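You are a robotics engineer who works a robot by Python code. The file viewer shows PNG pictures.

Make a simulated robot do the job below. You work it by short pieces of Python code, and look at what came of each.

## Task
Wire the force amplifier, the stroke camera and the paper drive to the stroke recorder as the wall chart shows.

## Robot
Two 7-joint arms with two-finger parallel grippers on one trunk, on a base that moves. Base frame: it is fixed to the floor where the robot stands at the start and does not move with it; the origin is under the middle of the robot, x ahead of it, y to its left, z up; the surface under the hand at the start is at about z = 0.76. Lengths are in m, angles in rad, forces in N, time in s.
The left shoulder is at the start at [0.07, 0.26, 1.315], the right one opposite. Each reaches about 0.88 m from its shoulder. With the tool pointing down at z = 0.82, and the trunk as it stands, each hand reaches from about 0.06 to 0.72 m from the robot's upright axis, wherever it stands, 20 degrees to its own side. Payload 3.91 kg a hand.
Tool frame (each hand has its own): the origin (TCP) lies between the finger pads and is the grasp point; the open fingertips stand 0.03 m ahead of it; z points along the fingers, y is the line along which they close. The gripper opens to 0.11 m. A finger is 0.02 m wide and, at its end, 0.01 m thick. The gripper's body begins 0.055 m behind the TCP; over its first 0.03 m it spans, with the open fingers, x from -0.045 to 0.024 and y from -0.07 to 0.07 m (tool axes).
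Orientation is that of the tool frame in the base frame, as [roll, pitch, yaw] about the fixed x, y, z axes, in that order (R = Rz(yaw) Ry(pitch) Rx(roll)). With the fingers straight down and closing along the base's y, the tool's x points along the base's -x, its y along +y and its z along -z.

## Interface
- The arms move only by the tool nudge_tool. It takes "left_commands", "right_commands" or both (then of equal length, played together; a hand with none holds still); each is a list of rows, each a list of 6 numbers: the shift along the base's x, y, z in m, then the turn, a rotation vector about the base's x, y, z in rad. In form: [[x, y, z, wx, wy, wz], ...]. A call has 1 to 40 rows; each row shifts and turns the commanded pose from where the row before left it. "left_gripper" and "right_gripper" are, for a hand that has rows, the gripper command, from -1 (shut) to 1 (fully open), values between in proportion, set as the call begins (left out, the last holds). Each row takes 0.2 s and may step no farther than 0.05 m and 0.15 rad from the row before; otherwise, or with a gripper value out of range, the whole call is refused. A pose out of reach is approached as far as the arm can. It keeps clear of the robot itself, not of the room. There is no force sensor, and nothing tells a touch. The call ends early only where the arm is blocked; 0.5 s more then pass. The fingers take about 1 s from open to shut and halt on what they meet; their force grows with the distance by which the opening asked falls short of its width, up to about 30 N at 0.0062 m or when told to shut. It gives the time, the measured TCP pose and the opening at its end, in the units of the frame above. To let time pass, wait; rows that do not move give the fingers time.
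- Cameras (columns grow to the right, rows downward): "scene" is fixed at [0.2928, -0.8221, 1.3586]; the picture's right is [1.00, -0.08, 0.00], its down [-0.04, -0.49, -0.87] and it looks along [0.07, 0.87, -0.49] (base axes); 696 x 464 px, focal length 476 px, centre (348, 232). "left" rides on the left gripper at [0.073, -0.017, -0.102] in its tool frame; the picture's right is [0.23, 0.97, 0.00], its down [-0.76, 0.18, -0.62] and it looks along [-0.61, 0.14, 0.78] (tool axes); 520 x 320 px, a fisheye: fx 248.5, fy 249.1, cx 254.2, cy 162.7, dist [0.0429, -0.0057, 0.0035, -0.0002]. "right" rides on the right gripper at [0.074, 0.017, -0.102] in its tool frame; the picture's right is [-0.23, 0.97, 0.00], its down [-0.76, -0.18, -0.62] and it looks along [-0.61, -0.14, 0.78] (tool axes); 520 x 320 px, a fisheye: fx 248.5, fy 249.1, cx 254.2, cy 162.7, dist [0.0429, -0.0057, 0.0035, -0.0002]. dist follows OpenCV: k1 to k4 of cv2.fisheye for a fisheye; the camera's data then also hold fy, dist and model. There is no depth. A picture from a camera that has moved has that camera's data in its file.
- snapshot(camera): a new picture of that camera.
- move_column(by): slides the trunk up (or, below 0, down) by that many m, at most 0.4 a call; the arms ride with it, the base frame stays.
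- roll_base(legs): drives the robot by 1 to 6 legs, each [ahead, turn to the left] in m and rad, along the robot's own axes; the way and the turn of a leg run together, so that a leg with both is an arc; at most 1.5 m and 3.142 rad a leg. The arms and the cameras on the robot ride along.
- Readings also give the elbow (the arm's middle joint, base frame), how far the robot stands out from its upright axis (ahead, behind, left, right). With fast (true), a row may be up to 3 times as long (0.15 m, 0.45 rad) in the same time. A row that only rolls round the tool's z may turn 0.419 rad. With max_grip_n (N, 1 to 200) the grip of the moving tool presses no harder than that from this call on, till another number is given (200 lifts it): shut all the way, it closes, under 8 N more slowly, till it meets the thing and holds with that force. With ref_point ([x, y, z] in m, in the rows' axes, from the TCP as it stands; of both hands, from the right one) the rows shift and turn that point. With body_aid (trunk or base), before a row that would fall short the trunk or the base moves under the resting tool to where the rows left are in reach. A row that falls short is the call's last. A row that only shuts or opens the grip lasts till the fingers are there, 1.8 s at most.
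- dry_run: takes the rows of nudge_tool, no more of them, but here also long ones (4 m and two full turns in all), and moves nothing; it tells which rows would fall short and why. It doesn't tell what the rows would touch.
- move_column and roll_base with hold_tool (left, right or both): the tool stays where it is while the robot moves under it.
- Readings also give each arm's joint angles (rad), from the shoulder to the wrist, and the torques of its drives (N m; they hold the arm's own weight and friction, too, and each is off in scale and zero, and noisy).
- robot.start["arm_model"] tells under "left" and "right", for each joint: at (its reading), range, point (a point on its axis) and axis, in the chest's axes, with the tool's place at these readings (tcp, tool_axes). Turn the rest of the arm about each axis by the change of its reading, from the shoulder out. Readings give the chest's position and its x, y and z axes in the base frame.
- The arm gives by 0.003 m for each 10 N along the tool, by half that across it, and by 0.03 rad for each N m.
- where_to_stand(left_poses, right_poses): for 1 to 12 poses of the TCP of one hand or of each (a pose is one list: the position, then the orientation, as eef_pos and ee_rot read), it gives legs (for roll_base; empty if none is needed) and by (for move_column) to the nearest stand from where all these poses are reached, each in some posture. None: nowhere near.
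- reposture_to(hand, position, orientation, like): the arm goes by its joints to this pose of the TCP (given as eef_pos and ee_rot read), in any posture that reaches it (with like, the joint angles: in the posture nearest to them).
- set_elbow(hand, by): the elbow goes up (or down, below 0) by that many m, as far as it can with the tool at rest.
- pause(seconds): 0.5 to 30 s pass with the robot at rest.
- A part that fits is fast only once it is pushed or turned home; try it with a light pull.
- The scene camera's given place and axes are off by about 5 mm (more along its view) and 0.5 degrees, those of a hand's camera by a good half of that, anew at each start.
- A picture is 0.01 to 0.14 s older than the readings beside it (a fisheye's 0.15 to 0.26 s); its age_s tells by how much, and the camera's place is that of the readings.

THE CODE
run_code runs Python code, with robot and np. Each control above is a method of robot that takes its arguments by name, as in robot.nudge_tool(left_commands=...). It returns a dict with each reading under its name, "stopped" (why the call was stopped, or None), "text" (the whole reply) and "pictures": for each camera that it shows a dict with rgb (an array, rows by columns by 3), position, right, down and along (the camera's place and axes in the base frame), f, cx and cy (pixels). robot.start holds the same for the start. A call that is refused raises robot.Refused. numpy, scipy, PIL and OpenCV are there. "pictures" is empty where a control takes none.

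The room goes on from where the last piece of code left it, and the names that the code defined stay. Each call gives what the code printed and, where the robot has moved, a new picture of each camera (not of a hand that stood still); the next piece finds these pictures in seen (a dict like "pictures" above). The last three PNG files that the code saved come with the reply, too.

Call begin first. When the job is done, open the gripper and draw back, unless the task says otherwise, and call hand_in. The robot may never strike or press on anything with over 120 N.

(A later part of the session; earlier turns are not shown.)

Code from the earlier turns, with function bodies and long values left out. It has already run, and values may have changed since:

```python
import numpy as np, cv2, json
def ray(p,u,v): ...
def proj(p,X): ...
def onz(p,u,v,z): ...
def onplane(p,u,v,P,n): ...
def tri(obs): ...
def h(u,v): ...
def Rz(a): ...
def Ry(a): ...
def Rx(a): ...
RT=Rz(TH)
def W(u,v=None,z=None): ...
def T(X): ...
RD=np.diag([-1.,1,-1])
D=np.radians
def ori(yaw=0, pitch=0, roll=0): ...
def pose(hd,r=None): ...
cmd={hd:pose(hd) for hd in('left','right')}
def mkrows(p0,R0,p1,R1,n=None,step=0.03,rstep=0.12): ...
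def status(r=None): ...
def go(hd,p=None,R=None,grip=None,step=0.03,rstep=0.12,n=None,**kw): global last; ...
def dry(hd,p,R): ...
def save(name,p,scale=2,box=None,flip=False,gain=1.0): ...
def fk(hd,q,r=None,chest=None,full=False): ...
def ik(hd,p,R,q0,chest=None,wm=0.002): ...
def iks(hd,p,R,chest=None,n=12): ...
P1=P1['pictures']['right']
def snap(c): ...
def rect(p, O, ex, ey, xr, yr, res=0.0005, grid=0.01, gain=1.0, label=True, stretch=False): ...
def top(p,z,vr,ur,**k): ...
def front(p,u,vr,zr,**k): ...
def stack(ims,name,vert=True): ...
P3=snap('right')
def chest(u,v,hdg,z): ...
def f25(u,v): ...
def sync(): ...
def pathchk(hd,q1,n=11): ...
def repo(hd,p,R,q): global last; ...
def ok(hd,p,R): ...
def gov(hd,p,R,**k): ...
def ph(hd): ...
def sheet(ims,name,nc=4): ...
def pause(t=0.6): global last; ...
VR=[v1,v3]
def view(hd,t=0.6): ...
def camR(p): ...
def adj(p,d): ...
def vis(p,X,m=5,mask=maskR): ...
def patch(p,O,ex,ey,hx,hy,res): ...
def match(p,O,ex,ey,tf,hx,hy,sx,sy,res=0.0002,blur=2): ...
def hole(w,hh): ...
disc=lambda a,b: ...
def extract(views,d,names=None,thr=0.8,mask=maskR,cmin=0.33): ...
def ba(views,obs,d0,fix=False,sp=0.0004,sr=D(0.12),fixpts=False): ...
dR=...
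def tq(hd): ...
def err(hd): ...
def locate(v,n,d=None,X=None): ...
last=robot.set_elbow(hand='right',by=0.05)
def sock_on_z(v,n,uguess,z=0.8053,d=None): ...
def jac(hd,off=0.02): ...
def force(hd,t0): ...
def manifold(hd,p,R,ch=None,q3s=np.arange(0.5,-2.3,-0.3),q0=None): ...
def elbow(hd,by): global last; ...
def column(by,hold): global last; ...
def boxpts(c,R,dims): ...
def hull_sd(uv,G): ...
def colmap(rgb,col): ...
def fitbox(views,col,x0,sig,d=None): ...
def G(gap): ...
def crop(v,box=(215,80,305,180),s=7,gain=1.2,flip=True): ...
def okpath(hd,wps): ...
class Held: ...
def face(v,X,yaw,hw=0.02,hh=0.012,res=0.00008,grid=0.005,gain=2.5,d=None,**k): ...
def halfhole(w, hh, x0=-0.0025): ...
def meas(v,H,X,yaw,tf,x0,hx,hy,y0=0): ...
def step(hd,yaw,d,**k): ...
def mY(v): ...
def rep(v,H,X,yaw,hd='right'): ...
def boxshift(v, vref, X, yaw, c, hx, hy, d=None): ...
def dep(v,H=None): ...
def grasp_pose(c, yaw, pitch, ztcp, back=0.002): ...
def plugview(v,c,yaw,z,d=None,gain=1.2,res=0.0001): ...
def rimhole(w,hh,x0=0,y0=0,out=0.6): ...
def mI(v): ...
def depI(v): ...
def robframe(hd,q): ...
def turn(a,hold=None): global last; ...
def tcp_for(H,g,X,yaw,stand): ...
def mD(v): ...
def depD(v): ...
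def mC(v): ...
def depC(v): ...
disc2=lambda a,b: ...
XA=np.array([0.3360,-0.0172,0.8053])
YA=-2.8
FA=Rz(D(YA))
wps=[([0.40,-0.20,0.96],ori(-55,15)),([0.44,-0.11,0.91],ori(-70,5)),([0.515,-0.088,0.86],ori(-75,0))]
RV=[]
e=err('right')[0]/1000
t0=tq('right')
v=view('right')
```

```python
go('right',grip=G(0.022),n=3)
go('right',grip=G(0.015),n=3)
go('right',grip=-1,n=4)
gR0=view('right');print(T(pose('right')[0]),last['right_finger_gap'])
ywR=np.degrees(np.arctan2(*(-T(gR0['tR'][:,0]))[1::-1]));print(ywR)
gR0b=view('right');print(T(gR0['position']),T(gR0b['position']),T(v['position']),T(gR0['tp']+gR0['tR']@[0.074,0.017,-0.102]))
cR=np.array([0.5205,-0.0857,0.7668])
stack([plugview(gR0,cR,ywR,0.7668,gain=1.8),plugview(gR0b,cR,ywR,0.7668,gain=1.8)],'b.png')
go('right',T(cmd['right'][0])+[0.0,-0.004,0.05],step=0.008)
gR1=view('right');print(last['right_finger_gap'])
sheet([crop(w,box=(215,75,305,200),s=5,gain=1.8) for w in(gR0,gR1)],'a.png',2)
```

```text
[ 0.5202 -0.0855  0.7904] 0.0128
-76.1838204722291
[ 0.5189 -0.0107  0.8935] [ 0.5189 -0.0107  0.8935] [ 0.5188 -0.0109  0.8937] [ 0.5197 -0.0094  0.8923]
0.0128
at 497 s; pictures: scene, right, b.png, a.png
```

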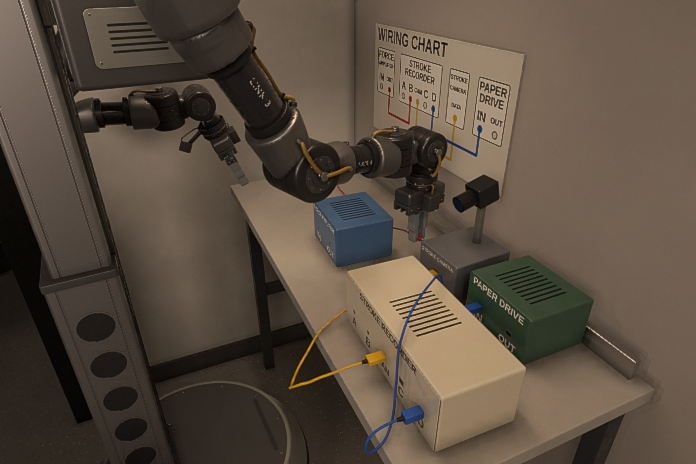

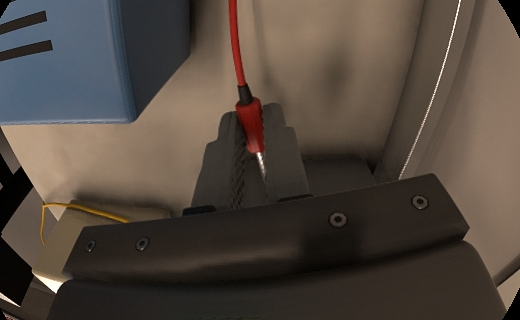

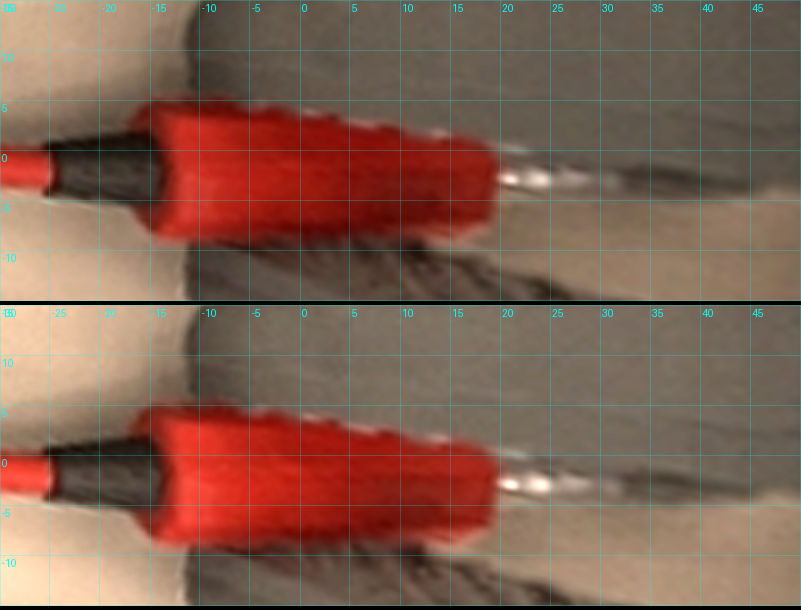

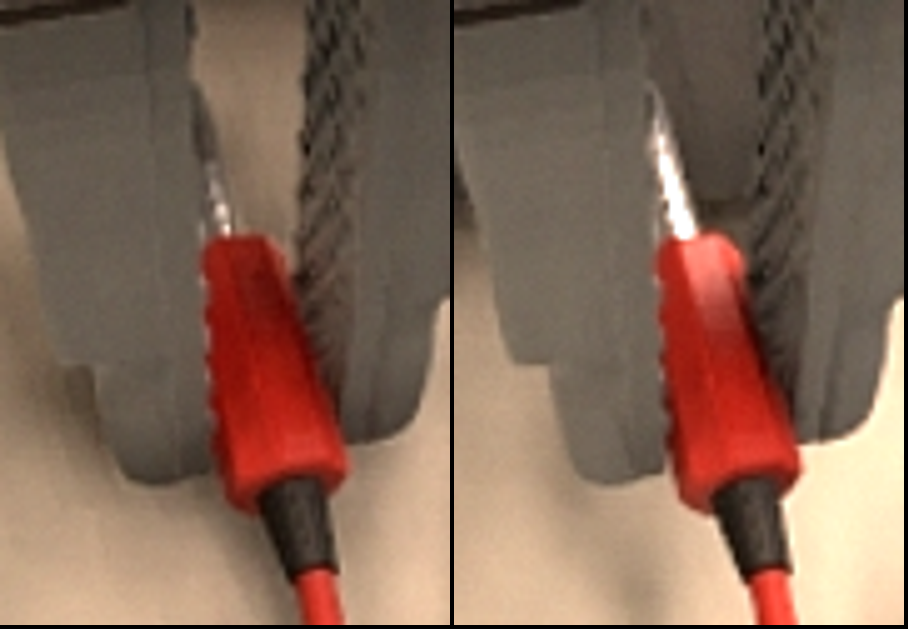

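```python
F_=Rz(D(ywR));HR=Held(gR0,cR+F_@[0.0455,-0.0020,0],F_);print((HR.at(gR0)[0]-T(gR0['tp']))@F_)
def tcp_for2(off,X,yaw,stand): return X-Rz(D(yaw))@(np.array(off)+[stand,0,0])
offR=[0.0455,0,-0.0238]
wps=[([0.46,-0.105,0.85],ori(-78,0)),([0.36,-0.125,0.85],ori(-78,0)),([0.28,-0.12,0.845],ori(-55,0)),([0.255,-0.07,0.84],ori(-20,0)),(tcp_for2(offR,XA,YA,0.03)+[0,0,0.003],ori(YA,0))]
assert okpath('right',wps+[(tcp_for2(offR,XA,YA,-0.045),ori(YA,0))])
ims=[]
for p,R in wps:
    go('right',p,R,step=0.012,rstep=0.07)
v=view('right');ph('right')
sheet([crop(w,box=(215,75,305,200),s=5,gain=1.8) for w in(gR1,v)],'a.png',2)
save('b.png',snap('scene'),4,box=(220,150,480,330),gain=1.6)
```

```text
[ 0.0458 -0.0018 -0.0236]
right [ 0.2615 -0.0127  0.832 ] [-0.068, 0.028, -0.698, 1.754, -0.192, -1.686, 0.991] elb [ 0.04 -0.23  1.02]
at 508 s; pictures: scene, right, a.png, b.png
```

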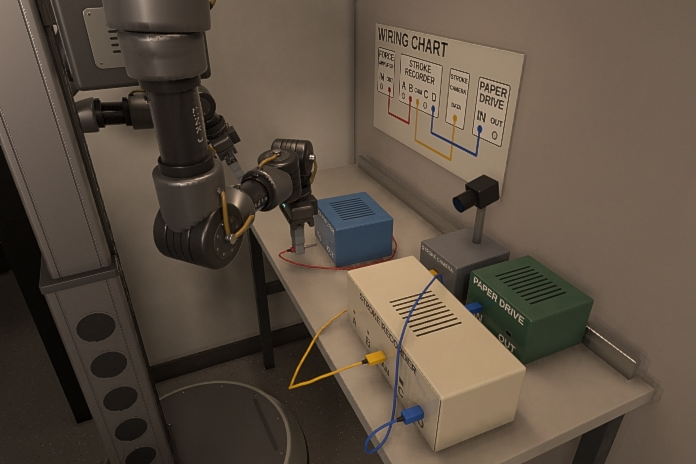

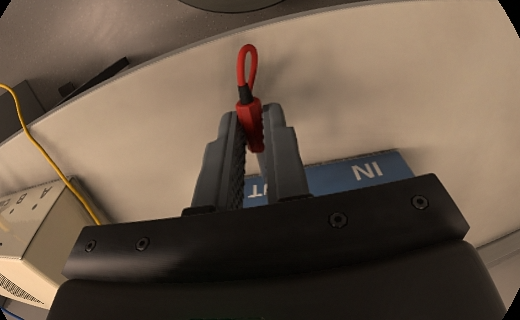

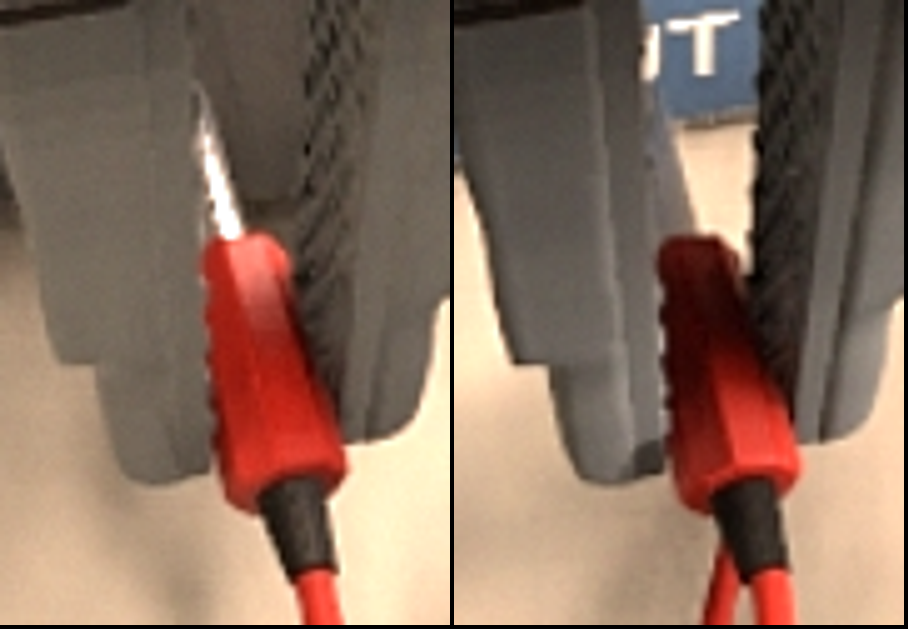

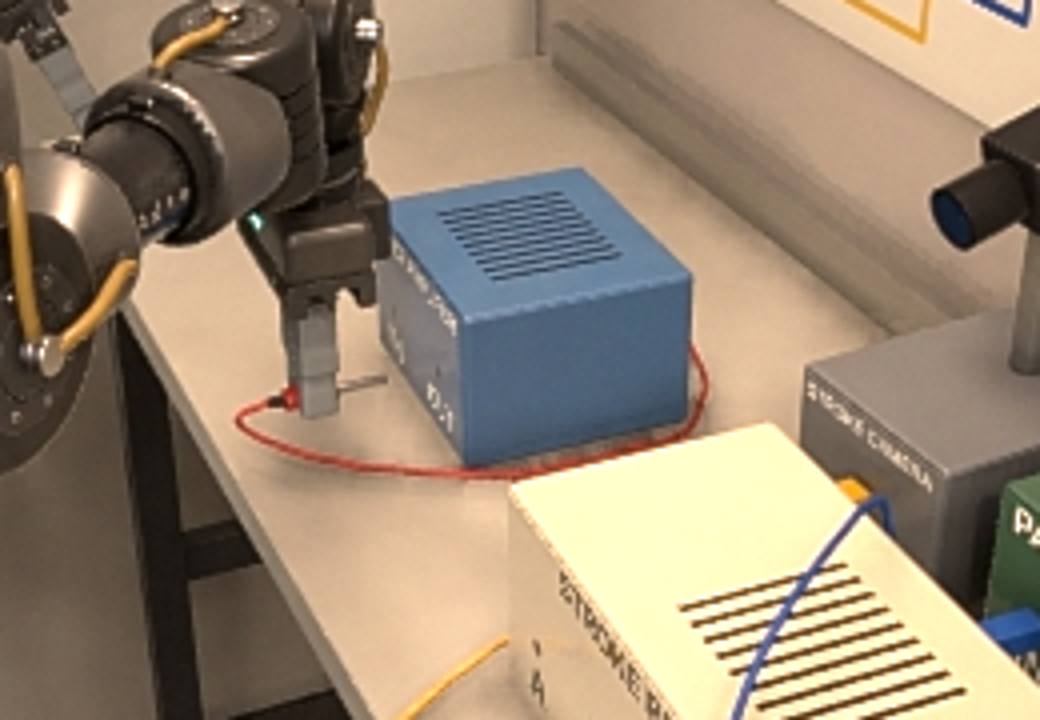

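```python
go('right',tcp_for2(offR,XA,YA,0.012),step=0.004)
v=view('right');t0=tq('right');rep(v,HR,XA,YA);print(HR.at(v)[1])
stack([crop(v,box=(215,100,305,215),gain=2,s=5),face(v,XA+FA@[0,0.04,0],YA,0.08,0.05,0.0002,0.01,2)],'a.png',False)
def mA(v):
    a,b,c=meas(v,HR,XA+FA@[0,0.080,0],YA,disc2,0,0.006,0.006);a=a-[0,0.08,0];b=b-[0,0.08,0]
    print('via IN',np.round(a*1000,2),'c%.2f'%c,'readings',np.round(b*1000,2),*err('right'));return a,b
mA(v)
```

```text
to socket [10.78 -1.77  2.02] F [0. 0. 0.] err [2.1 2.  0.5] [-0.03  0.   -0.03]
[[ 0.9988  0.0497  0.0009]
 [-0.0497  0.9988 -0.0046]
 [-0.0012  0.0046  1.    ]]
via IN [10.78 -1.48  1.92] c0.95 readings [10.78 -1.77  2.02] [2.1 2.  0.5] [-0.03  0.   -0.03]
at 509 s; pictures: scene, right, a.png
```

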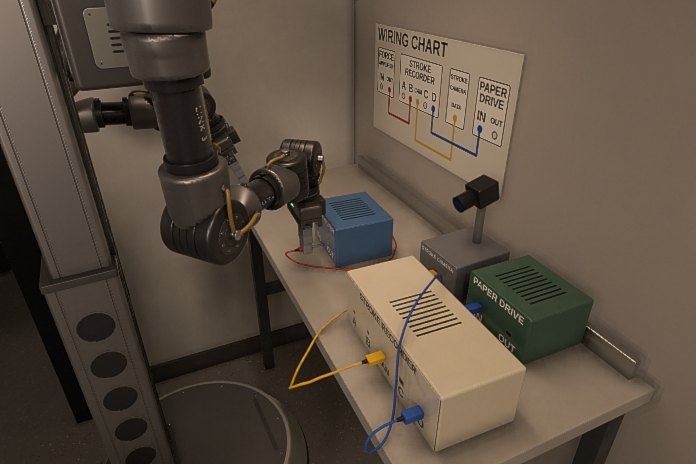

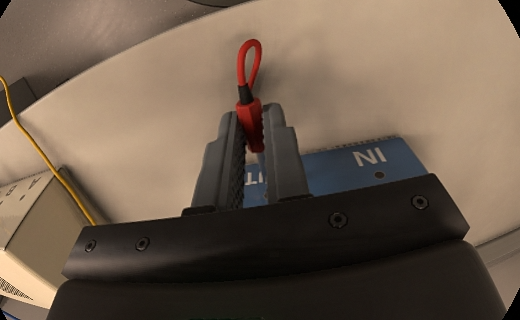

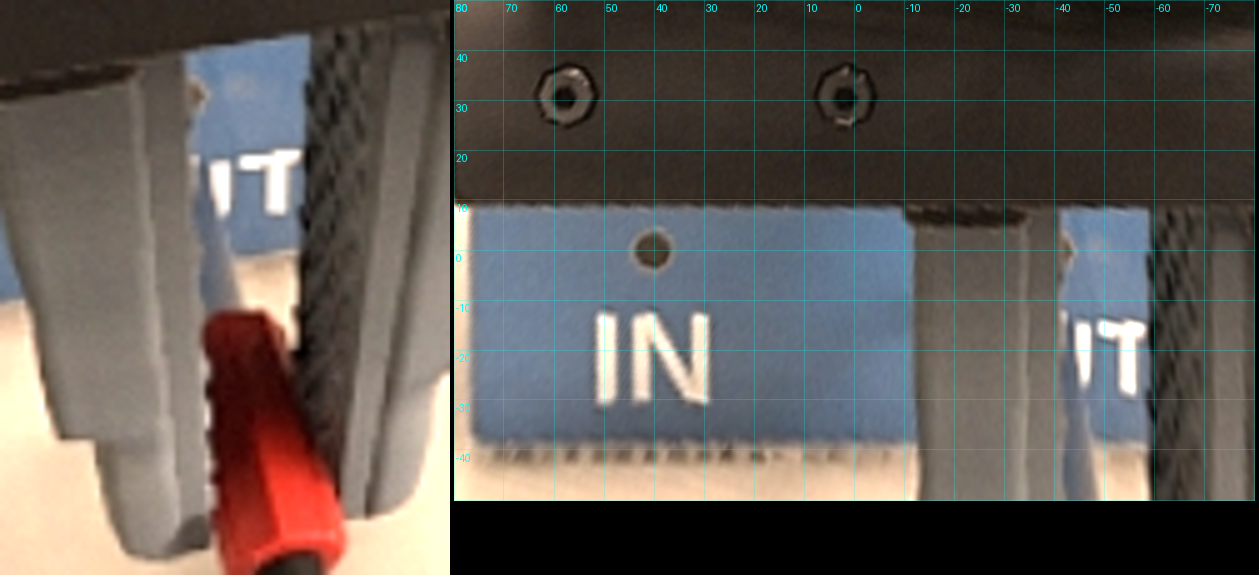

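```python
a,b=mA(v);ims=[]
for i in range(3):
    step('right',YA,[0.0028,a[1]*0.7,((a[2]+b[2])/2-0.0003)*0.6],step=0.002);v=view('right');a,b=mA(v)
t0=tq('right');vref=v
def depA(v):
    b,F=rep(v,HR,XA,YA);s_=boxshift(v,vref,XA,YA,(0.08,-0.016),0.014,0.02);print('   box',*s_,'depth',round(-b[0]*1000-s_[1],1));return b,F
for dd in ([0.002,a[1]*0.5,(a[2]-0.0003)*0.4],[0.002,0,0],[0.002,0,0],[0.002,0,0],[0.002,0,0]):
    step('right',YA,dd,step=0.001);v=view('right');b,F=depA(v);ims.append(crop(v,box=(230,140,290,205),gain=2.2,s=5))
    if F[0]>5:break
sheet(ims,'a.png',4)
save('b.png',snap('scene'),10,box=(280,215,360,275),gain=2)
```

```text
via IN [10.78 -1.48  1.92] c0.95 readings [10.78 -1.77  2.02] [2.1 2.  0.5] [-0.03  0.   -0.03]
via IN [ 9.47 -0.13 -0.03] c0.95 readings [ 9.47 -1.36  1.13] [2.2 2.7 0.2] [-0.03  0.   -0.03]
via IN [ 4.33 -0.47  0.68] c0.95 readings [4.33 0.15 0.69] [1.8 1.9 0. ] [-0.03  0.   -0.03]
via IN [ 2.8   0.2  -0.14] c0.95 readings [2.8  0.65 0.1 ] [2.2 2.1 0.5] [-0.03  0.   -0.03]
to socket [1.24 0.47 0.82] F [ 0.2 -0.1  0.3] err [1.7 2.1 0.3] [-0.03  0.   -0.03]
   box 0.99 -0.7 0.0 depth -0.5
to socket [-1.63 -0.4  -0.04] F [ 0.5 -0.3  0.6] err [ 1.1  2.  -0.2] [-0.03  0.   -0.03]
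   box 0.99 1.1 1.2 depth 0.5
to socket [-3.14 -0.06  0.6 ] F [1.  0.1 1.5] err [2.8 2.  0.6] [-0.03  0.12 -0.03]
   box 0.99 -0.4 0.6 depth 3.5
to socket [-4.53  0.38  1.3 ] F [1.7 2.4 3.5] err [ 1.9  1.9 -0.9] [-0.08  0.29 -0.21]
   box 0.99 -0.4 0.6 depth 4.9
to socket [-7.62  0.43  0.02] F [2.7 1.6 3.7] err [ 0.4  2.6 -0.9] [-0.01  0.29 -0.21]
   box 0.99 2.0 1.2 depth 5.6
at 520 s; pictures: scene, right, a.png, b.png
```

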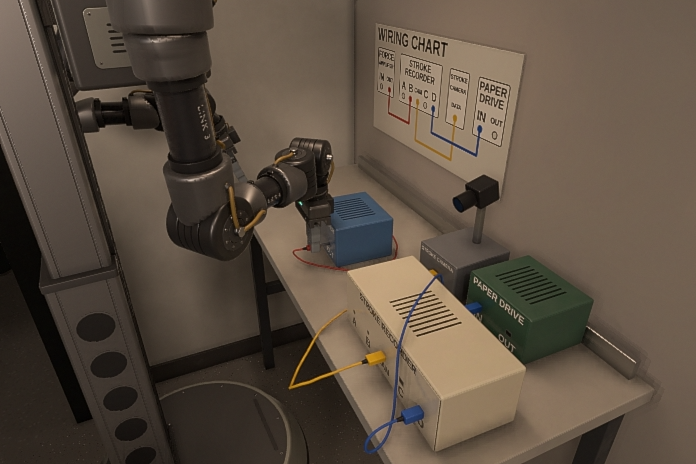

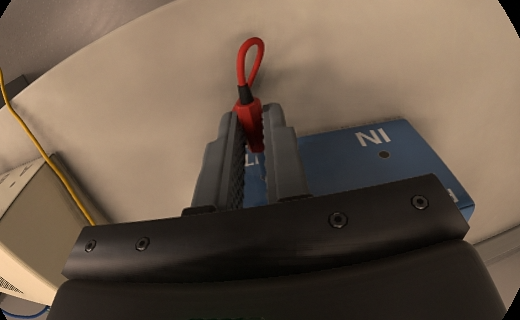

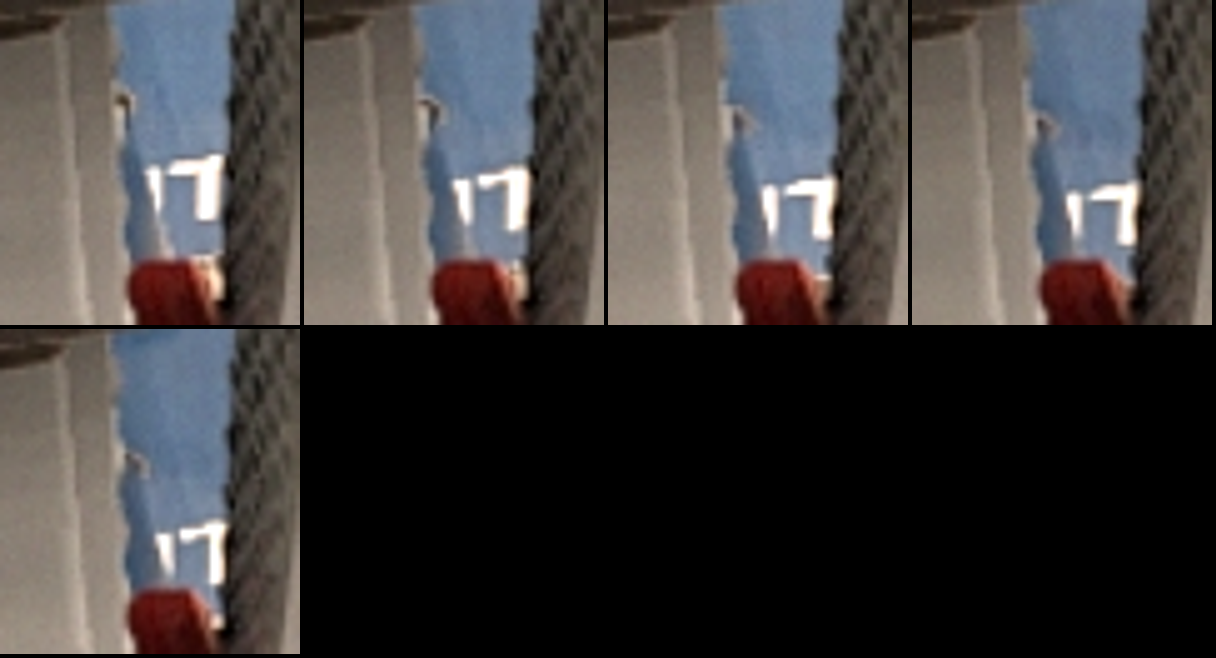

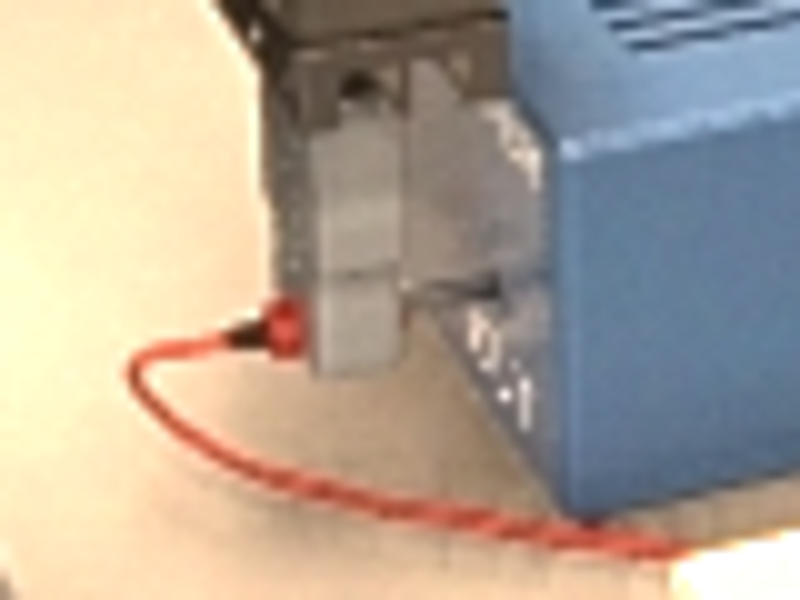

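```python
def depA(v):
    b,F=rep(v,HR,XA,YA);s_=boxshift(v,vref,XA,YA,(0.08,-0.016),0.014,0.02);print('   box',*s_,'depth',round(-b[0]*1000-s_[1],1));return b,F,s_
ims=[]
step('right',YA,[0,-0.0003,-0.0004])
for i in range(10):
    step('right',YA,[0.003 if i<6 else 0.002,0,0],step=0.001);v=view('right');b,F,s_=depA(v);ims.append(crop(v,box=(230,130,290,195),gain=2.2,s=4))
    if F[0]>14 or s_[1]>3:break
sheet(ims,'a.png',5)
```

```text
to socket [-10.66   1.21   1.65] F [ 1.7 -0.3  4.3] err [ 2.7  2.4 -1.1] [ 0.05  0.34 -0.15]
   box 0.98 0.5 0.0 depth 10.2
to socket [-12.75   0.88   2.73] F [4.7 0.3 2.9] err [ 0.8  2.6 -1.3] [ 0.05  0.4  -0.15]
   box 0.98 -0.4 -0.3 depth 13.2
to socket [-16.09  -0.07   1.79] F [ 4.9 -0.6  3.6] err [ 1.1  1.4 -1.9] [ 0.05  0.4  -0.03]
   box 0.98 0.8 1.2 depth 15.3
to socket [-17.9   -0.07   1.19] F [6.  0.2 4.1] err [ 1.1  2.  -1.7] [-0.07  0.41 -0.15]
   box 0.97 -0.1 1.5 depth 18.0
to socket [-19.98   0.31   1.33] F [10.3 -0.3  2.4] err [-0.4  2.1 -1. ] [-0.06  0.58  0.02]
   box 0.98 0.2 0.9 depth 19.8
to socket [-20.73  -0.32   1.55] F [15.4  0.3  1.3] err [-2.2  2.1 -1.5] [-0.06  0.69  0.02]
   box 0.98 -0.1 1.5 depth 20.8
at 529 s; pictures: scene, right, a.png
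```

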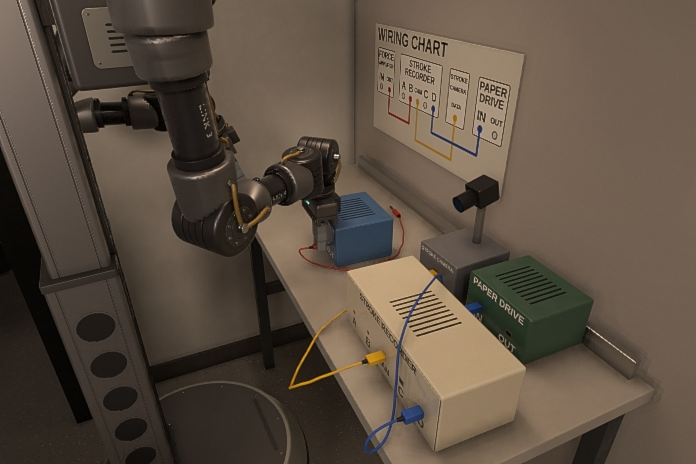

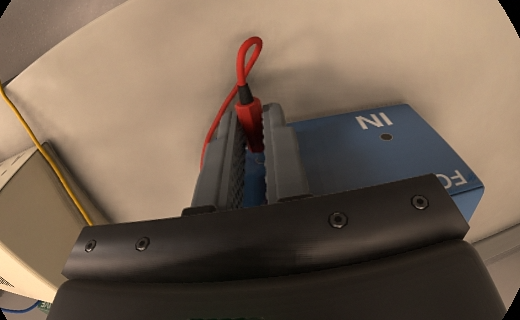

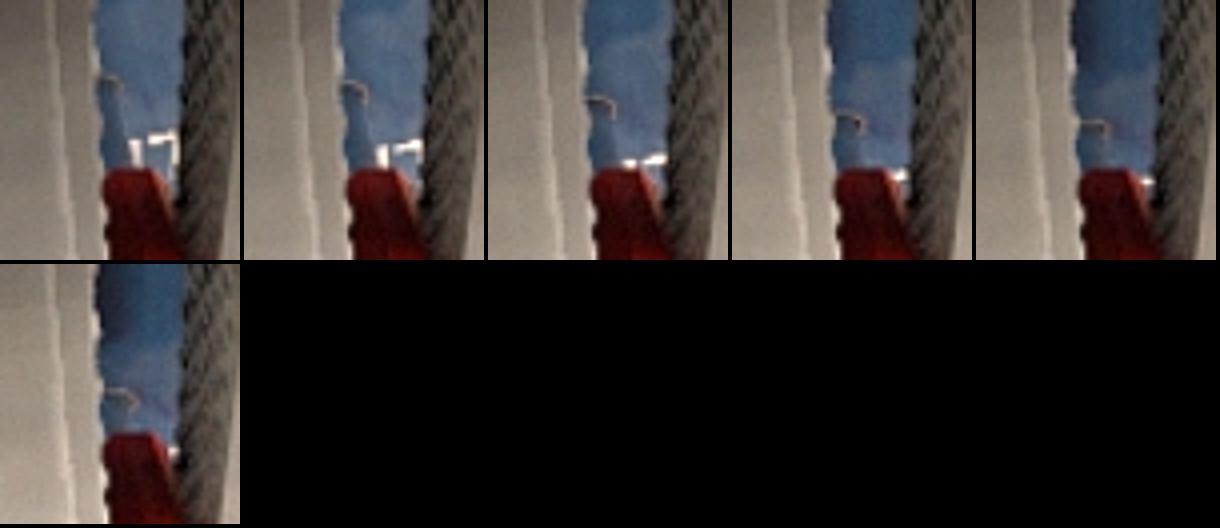

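```python
ims=[]
for i in range(7):
    step('right',YA,[0.002,0,0],step=0.001);v=view('right');b,F,s_=depA(v);ims.append(crop(v,box=(230,130,290,195),gain=2.2,s=4))
    if F[0]>26 or s_[1]>3 or abs(s_[2])>3.3:break
sheet(ims,'a.png',5)
save('b.png',snap('scene'),10,box=(280,190,410,275),gain=2)
```

```text
to socket [-23.86   0.98   2.43] F [12.  -1.   2.9] err [-0.6  1.4 -1.5] [0.06 0.51 0.08]
   box 0.98 -1.3 -0.3 depth 25.2
to socket [-26.02   1.09   1.72] F [12.4  0.3  1.6] err [-1.4  1.7 -0.7] [-0.01  0.57 -0.03]
   box 0.97 -0.4 0.0 depth 26.4
to socket [-28.93  -0.38   1.66] F [13.   0.5  1.7] err [-0.6  1.3 -0.6] [-0.01  0.57 -0.03]
   box 0.98 0.5 1.8 depth 28.4
to socket [-30.64   0.8    1.94] F [12.5  0.6  2. ] err [ 0.1  2.7 -1.1] [-0.01  0.57 -0.03]
   box 0.97 -0.4 0.0 depth 31.0
to socket [-31.09   0.55   2.07] F [16.5  1.   2. ] err [-1.9  2.4 -2.1] [-0.    0.63 -0.03]
   box 0.97 -0.4 0.6 depth 31.5
to socket [-33.33   0.85   1.57] F [21.4  3.1  0.7] err [-3.2  0.4 -1. ] [-0.33  0.88 -0.09]
   box 0.97 1.4 0.3 depth 31.9
to socket [-33.6    0.76   2.02] F [23.4  4.5 -0.5] err [-3.9  0.9 -0.6] [-0.16  0.93  0.02]
   box 0.97 0.8 0.0 depth 32.8
at 538 s; pictures: scene, right, a.png, b.png
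```

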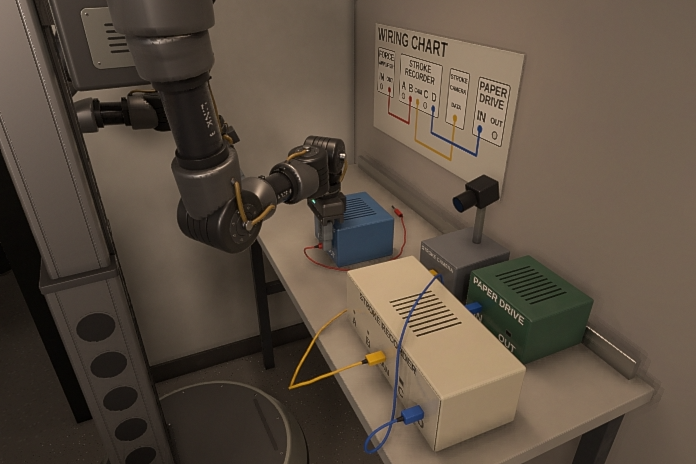

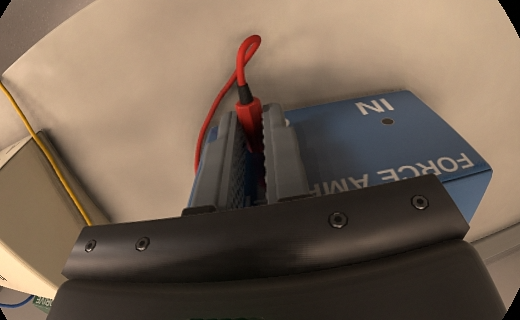

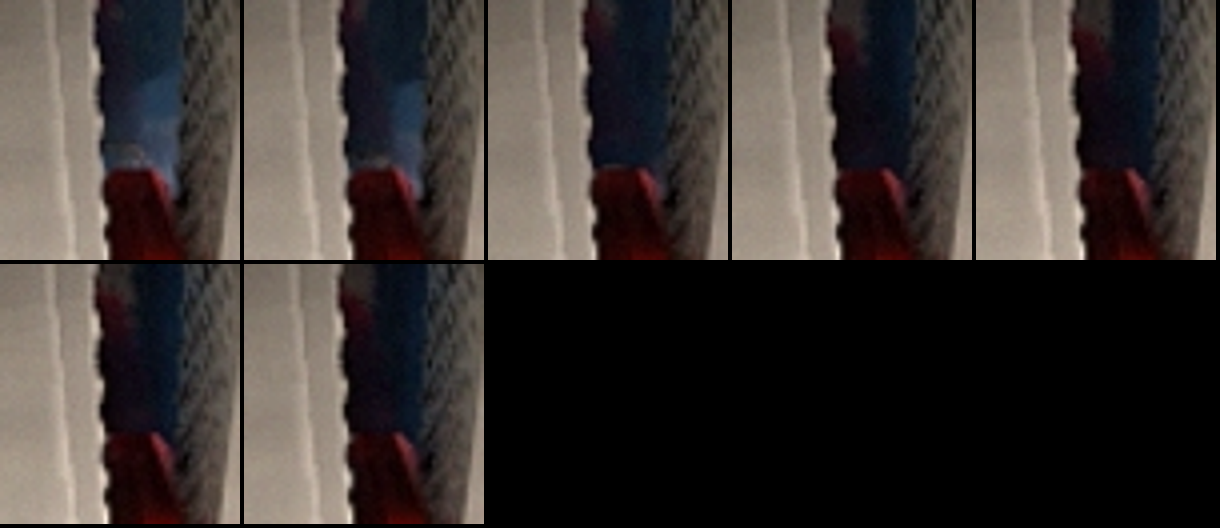

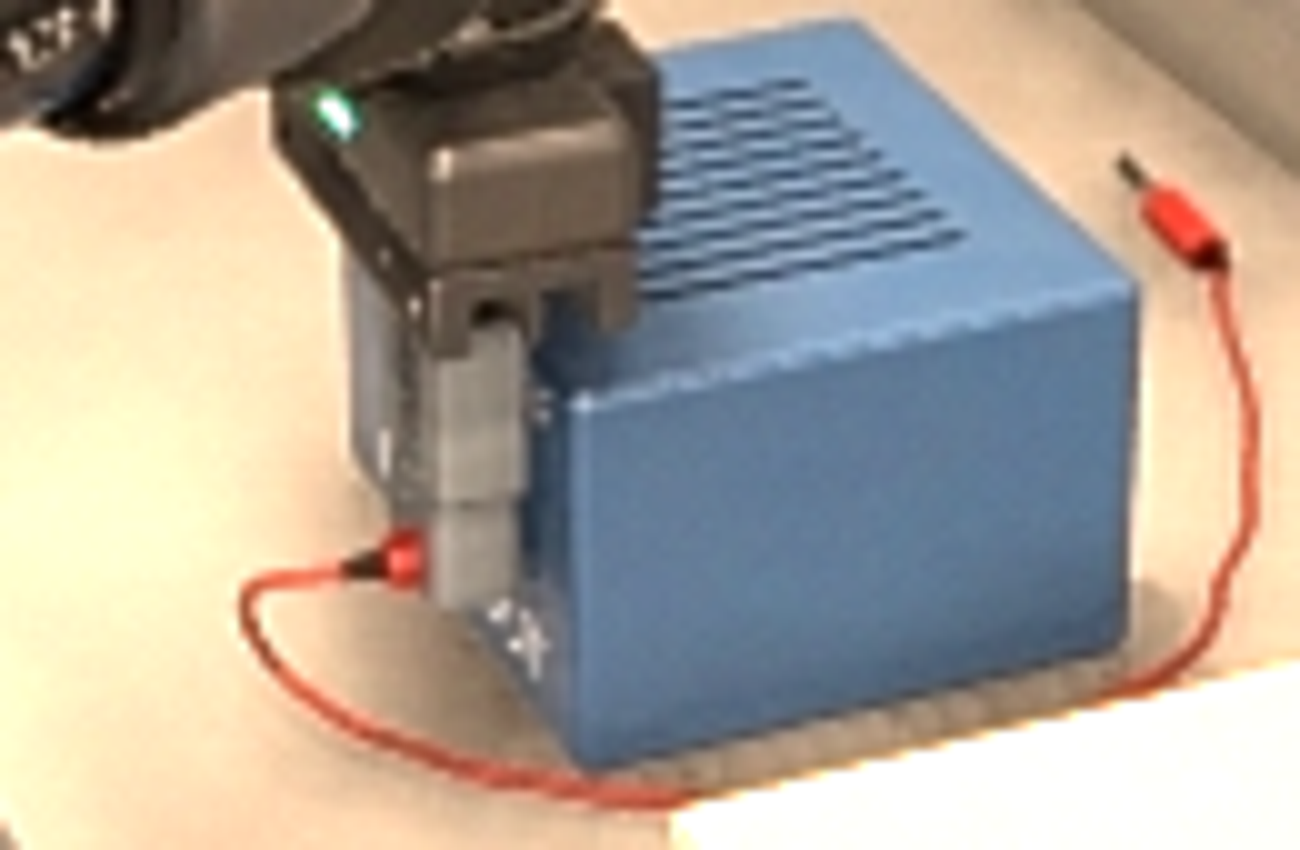

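```python
step('right',YA,[-0.0058,0,0],step=0.002);v=view('right');depA(v)
for i in range(5):
    step('right',YA,[-0.001,0,0],step=0.001);v=view('right');b,F,_=depA(v)
    if F[0]<-3:break
step('right',YA,[0.006,0,0],step=0.002);v=view('right');depA(v)
step('right',YA,[-0.0045,0,0],step=0.002)
go('right',grip=G(0.030),n=4)
v1=view('right')
step('right',YA,[-0.005,0,0.002],step=0.003)
assert ok('right',[0.315,-0.017,0.865],ori(YA,5))
go('right',[0.312,-0.017,0.865],ori(YA,5),step=0.008)
v3=view('right')
stack([crop(v1,gain=1.8),top(adj(v3,dR),0.8053,(-0.06,0.03),(0.27,0.36),res=0.0002,gain=1.4)],'a.png',False)
top(snap('scene'),0.767,(-0.2,0.3),(0.2,0.65),res=0.0006,grid=0.02,gain=1.5).save('b.png')
```

```text
to socket [-33.88   1.96   1.36] F [7.4 4.1 3. ] err [ 1.7  0.7 -0.8] [-0.17  0.64 -0.09]
   box 0.97 1.4 -0.9 depth 32.5
to socket [-32.56   2.93   1.43] F [3.7 3.3 3.7] err [ 2.6  0.6 -0.8] [ 0.04  0.4  -0.03]
   box 0.97 -0.1 -2.1 depth 32.7
to socket [-32.56   2.98   1.44] F [1.2 3.7 3.9] err [ 3.5  0.6 -0.9] [ 0.03  0.23 -0.03]
   box 0.97 -0.1 -2.1 depth 32.7
to socket [-33.61   1.8    2.39] F [-1.2  4.   3.9] err [ 4.5  0.6 -0.9] [-0.08  0.18 -0.21]
   box 0.97 0.5 -1.2 depth 33.1
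to socket [-33.22   1.75   0.56] F [-4.8  2.7  5.6] err [ 5.4  0.5 -1. ] [-0.15  0.01 -0.09]
   box 0.96 1.4 -0.3 depth 31.8
to socket [-31.86   2.76   0.85] F [13.   5.9  0.7] err [-0.3  0.9 -0.7] [-0.29  0.65 -0.03]
   box 0.97 -0.4 -1.5 depth 32.3
at 551 s; pictures: scene, right, a.png, b.png
```

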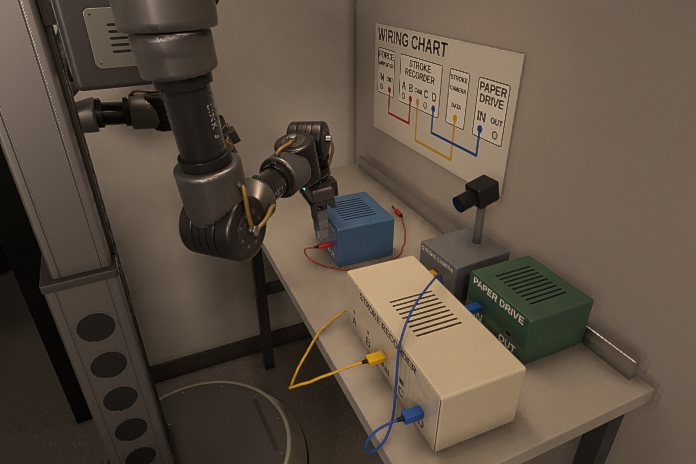

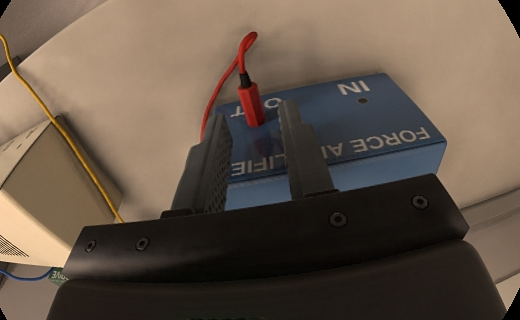

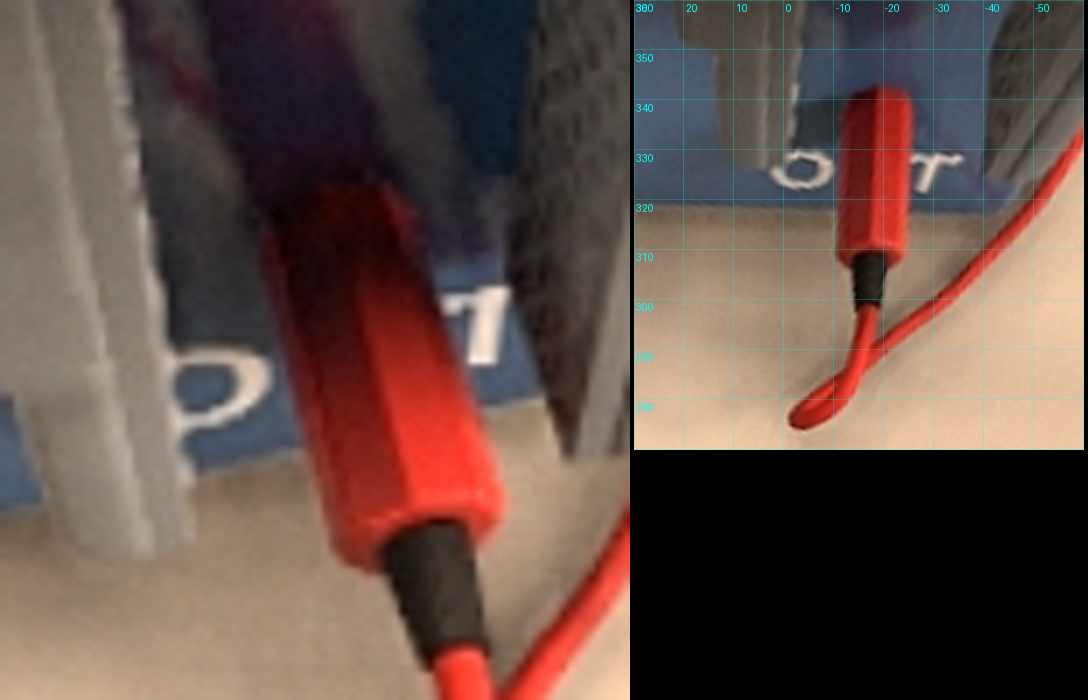

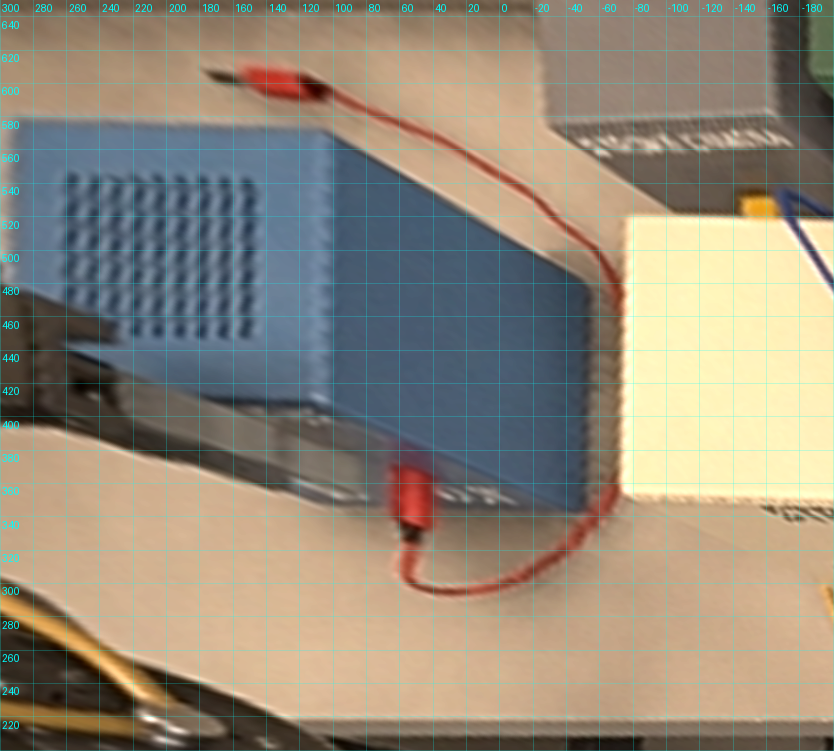

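```python
wps=[([0.315,-0.02,0.89],ori(YA,12)),([0.32,-0.12,0.89],ori(10,12)),([0.43,-0.13,0.925],ori(30,10))]
print(okpath('right',wps))
```

```text
right hand would fall short: row 7 (row 7: the arm would meet the robot's body; short by 0.023 m and 0.07 rad; another posture of the arm reaches the last pose; with body_aid the robot looks for a place from which the rows are in reach)
False
at 551 s; pictures: scene
```

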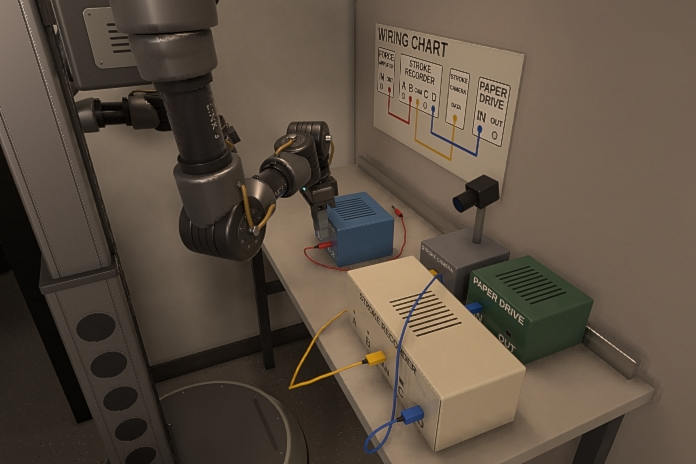

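```python
wps=[([0.315,-0.02,0.89],ori(YA,12)),([0.32,-0.12,0.89],ori(10,14)),([0.43,-0.13,0.92],ori(25,20))]
assert okpath('right',wps)
for p,R in wps: go('right',p,R,step=0.02)
ph('right')
turn(27)
WV=[view('right')]
for p,R in (([0.52,0.10,0.915],ori(60,15)),([0.545,0.13,0.88],ori(80,8))):
    v=gov('right',p,R,step=0.02);ph('right')
    if v:WV.append(v)
sheet([top(adj(v,dR),0.767,(0.03,0.2),(0.54,0.68),res=0.0003,grid=0.01,gain=1.5) for v in WV[1:]],'a.png',2)
```

```text
right [ 0.4345 -0.1278  0.9204] [0.005, -0.152, 0.019, 1.909, -0.377, -1.59, -0.049] elb [ 0.08 -0.18  1.02]
None
[-0.0347, -0.0018, 0.873]
left [0.0402 0.3976 0.896 ] [-0.616, 0.133, -0.021, 2.292, 0.031, -1.297, -0.007] elb [-0.29  0.22  1.07]
right [0.4459 0.1004 0.9209] [0.002, -0.147, 0.01, 1.911, -0.374, -1.588, -0.04] elb [ 0.16 -0.11  1.02]
right [0.5199 0.1008 0.9135] [0.218, -0.164, 0.187, 1.663, -0.424, -1.655, -0.271] elb [ 0.22 -0.07  1.04]
right [0.5438 0.1309 0.8784] [0.384, -0.096, 0.11, 1.309, -0.511, -1.606, -0.428] elb [ 0.29 -0.06  1.06]
at 562 s; pictures: scene, right, left, a.png
```

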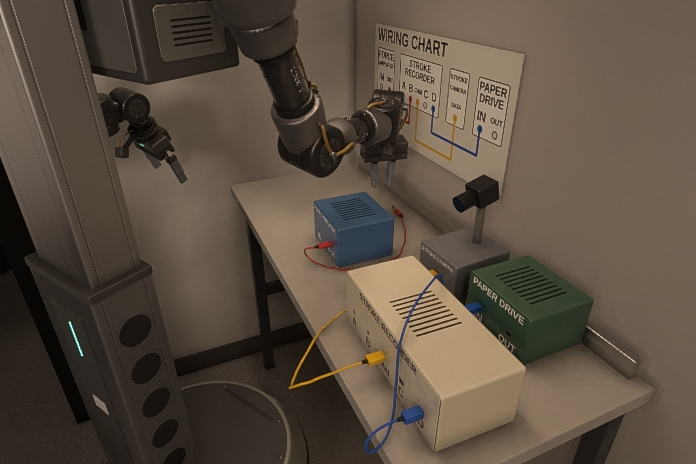

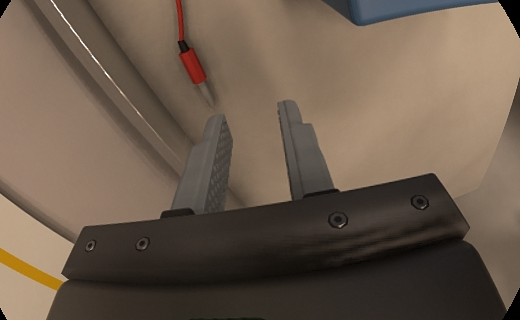

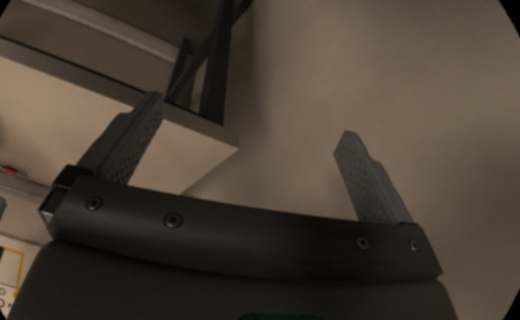

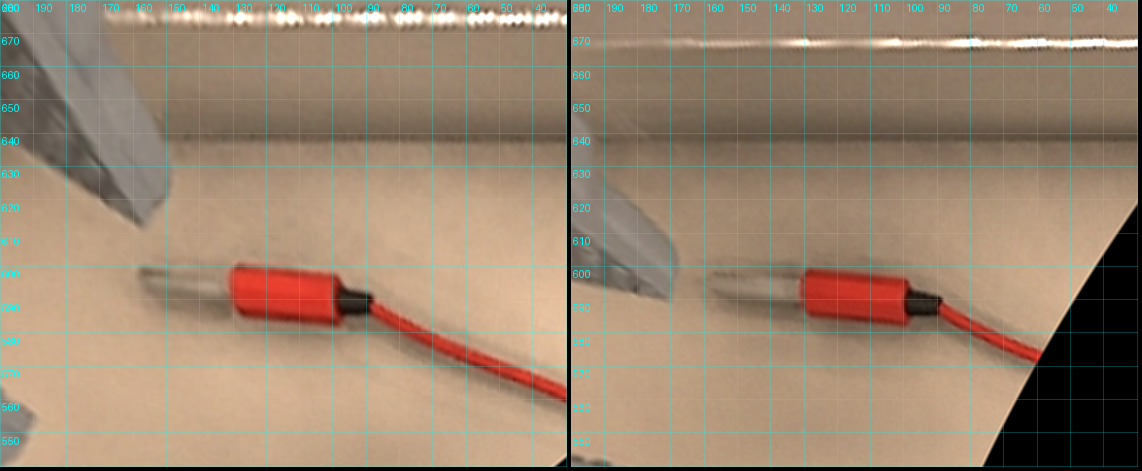

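```python
sheet([front(adj(v,dR),0.667,(-0.25,0.35),(0.78,1.1),res=0.0009,grid=0.02,gain=1.3) for v in WV+[VR[11],P3,P1]],'a.png',2)
for v in WV+[VR[11],P3,P1]: print(T(v['position']))
```

```text
[0.3676 0.0284 0.9902]
[0.4549 0.0226 0.9931]
[0.5125 0.048  0.9681]
[ 0.1943 -0.3436  1.0194]
[ 0.1655 -0.3148  1.0521]
[ 0.3648 -0.2833  1.1717]
at 562 s; pictures: a.png
```

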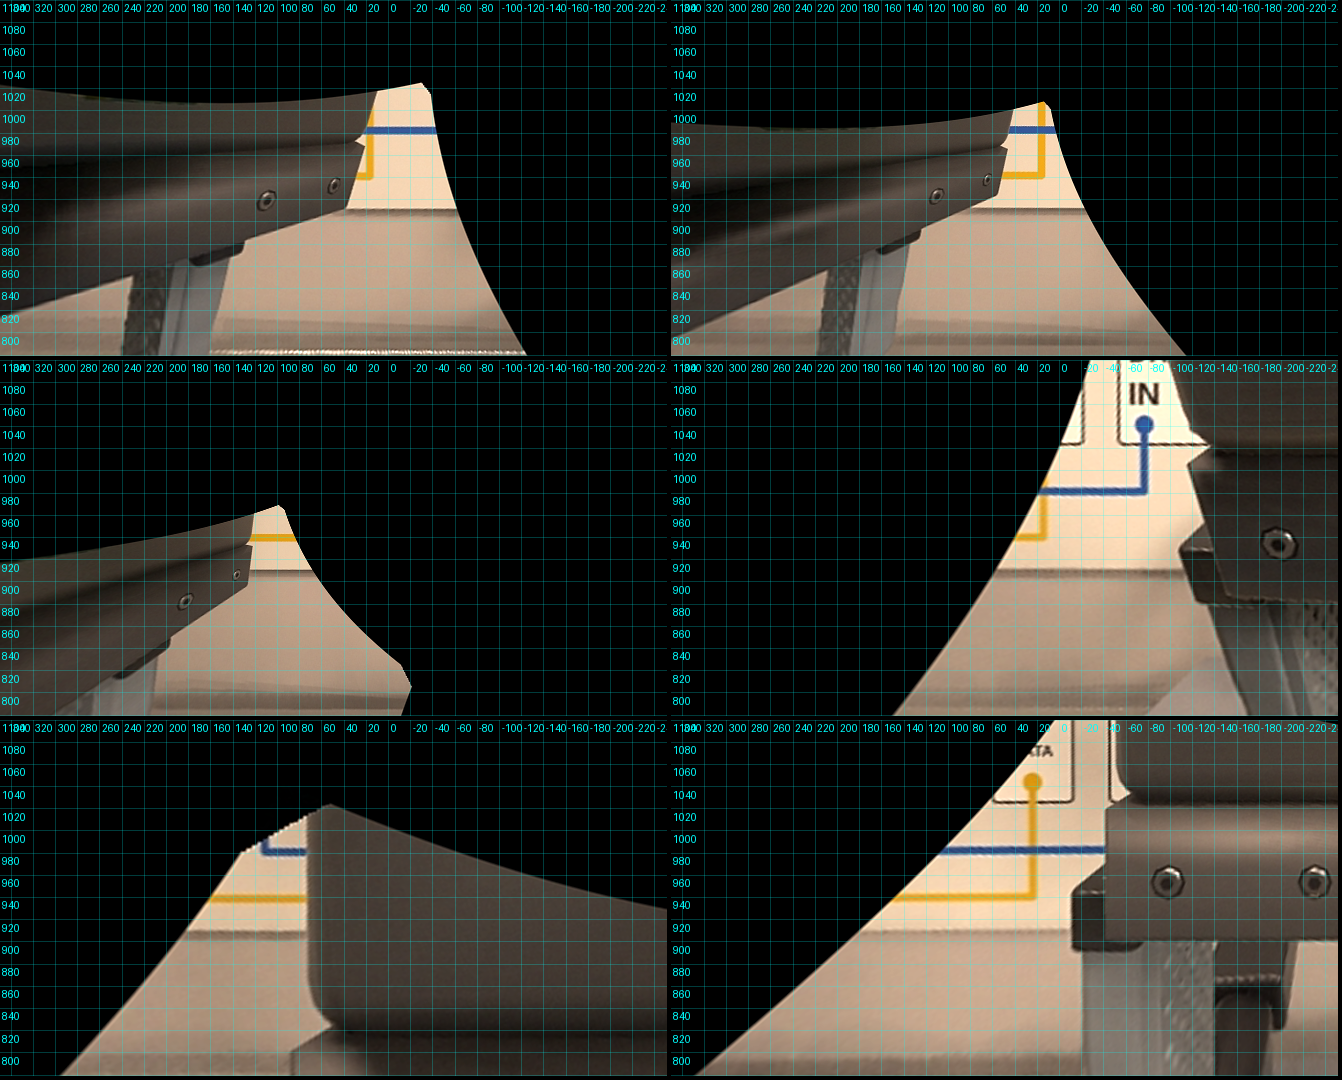

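```python
cR2=np.array([0.5907,0.114,0.7668]);ywr=89
Fp=Rz(D(ywr))@Rx(D(-7));gR=RT@Fp@Ry(-D(8))@RD
gp=cR2+Fp@np.array([-0.0057,0,0.0262])
for x in(-0.045,0.024):
    for y in(-0.07,0.07): print(np.round(gp+T(gR@[x,y,-0.055]),3))
wps=[(gp+[-0.015,0,0.05],gR),(gp+Fp@[0,0,0.02],gR)]
assert okpath('right',wps+[(gp-[0,0,0.002],gR)])
go('right',*wps[0],grip=G(0.026),step=0.012);go('right',*wps[1],step=0.006)
v=view('right');e=err('right')[0]/1000;print(e);ph('right')
stack([crop(v,box=(195,40,325,190),s=4,gain=1.6),plugview(v,cR2,ywr,0.7668,gain=1.6)],'a.png',False)
```

```text
[0.65  0.144 0.862]
[0.511 0.147 0.845]
[0.65  0.076 0.852]
[0.511 0.078 0.835]
[-0.0003 -0.0019 -0.0025]
right [0.5847 0.1065 0.8102] [0.426, 0.065, -0.08, 1.038, -0.447, -1.248, -0.541] elb [ 0.33 -0.1   1.06]
at 567 s; pictures: scene, right, a.png
```

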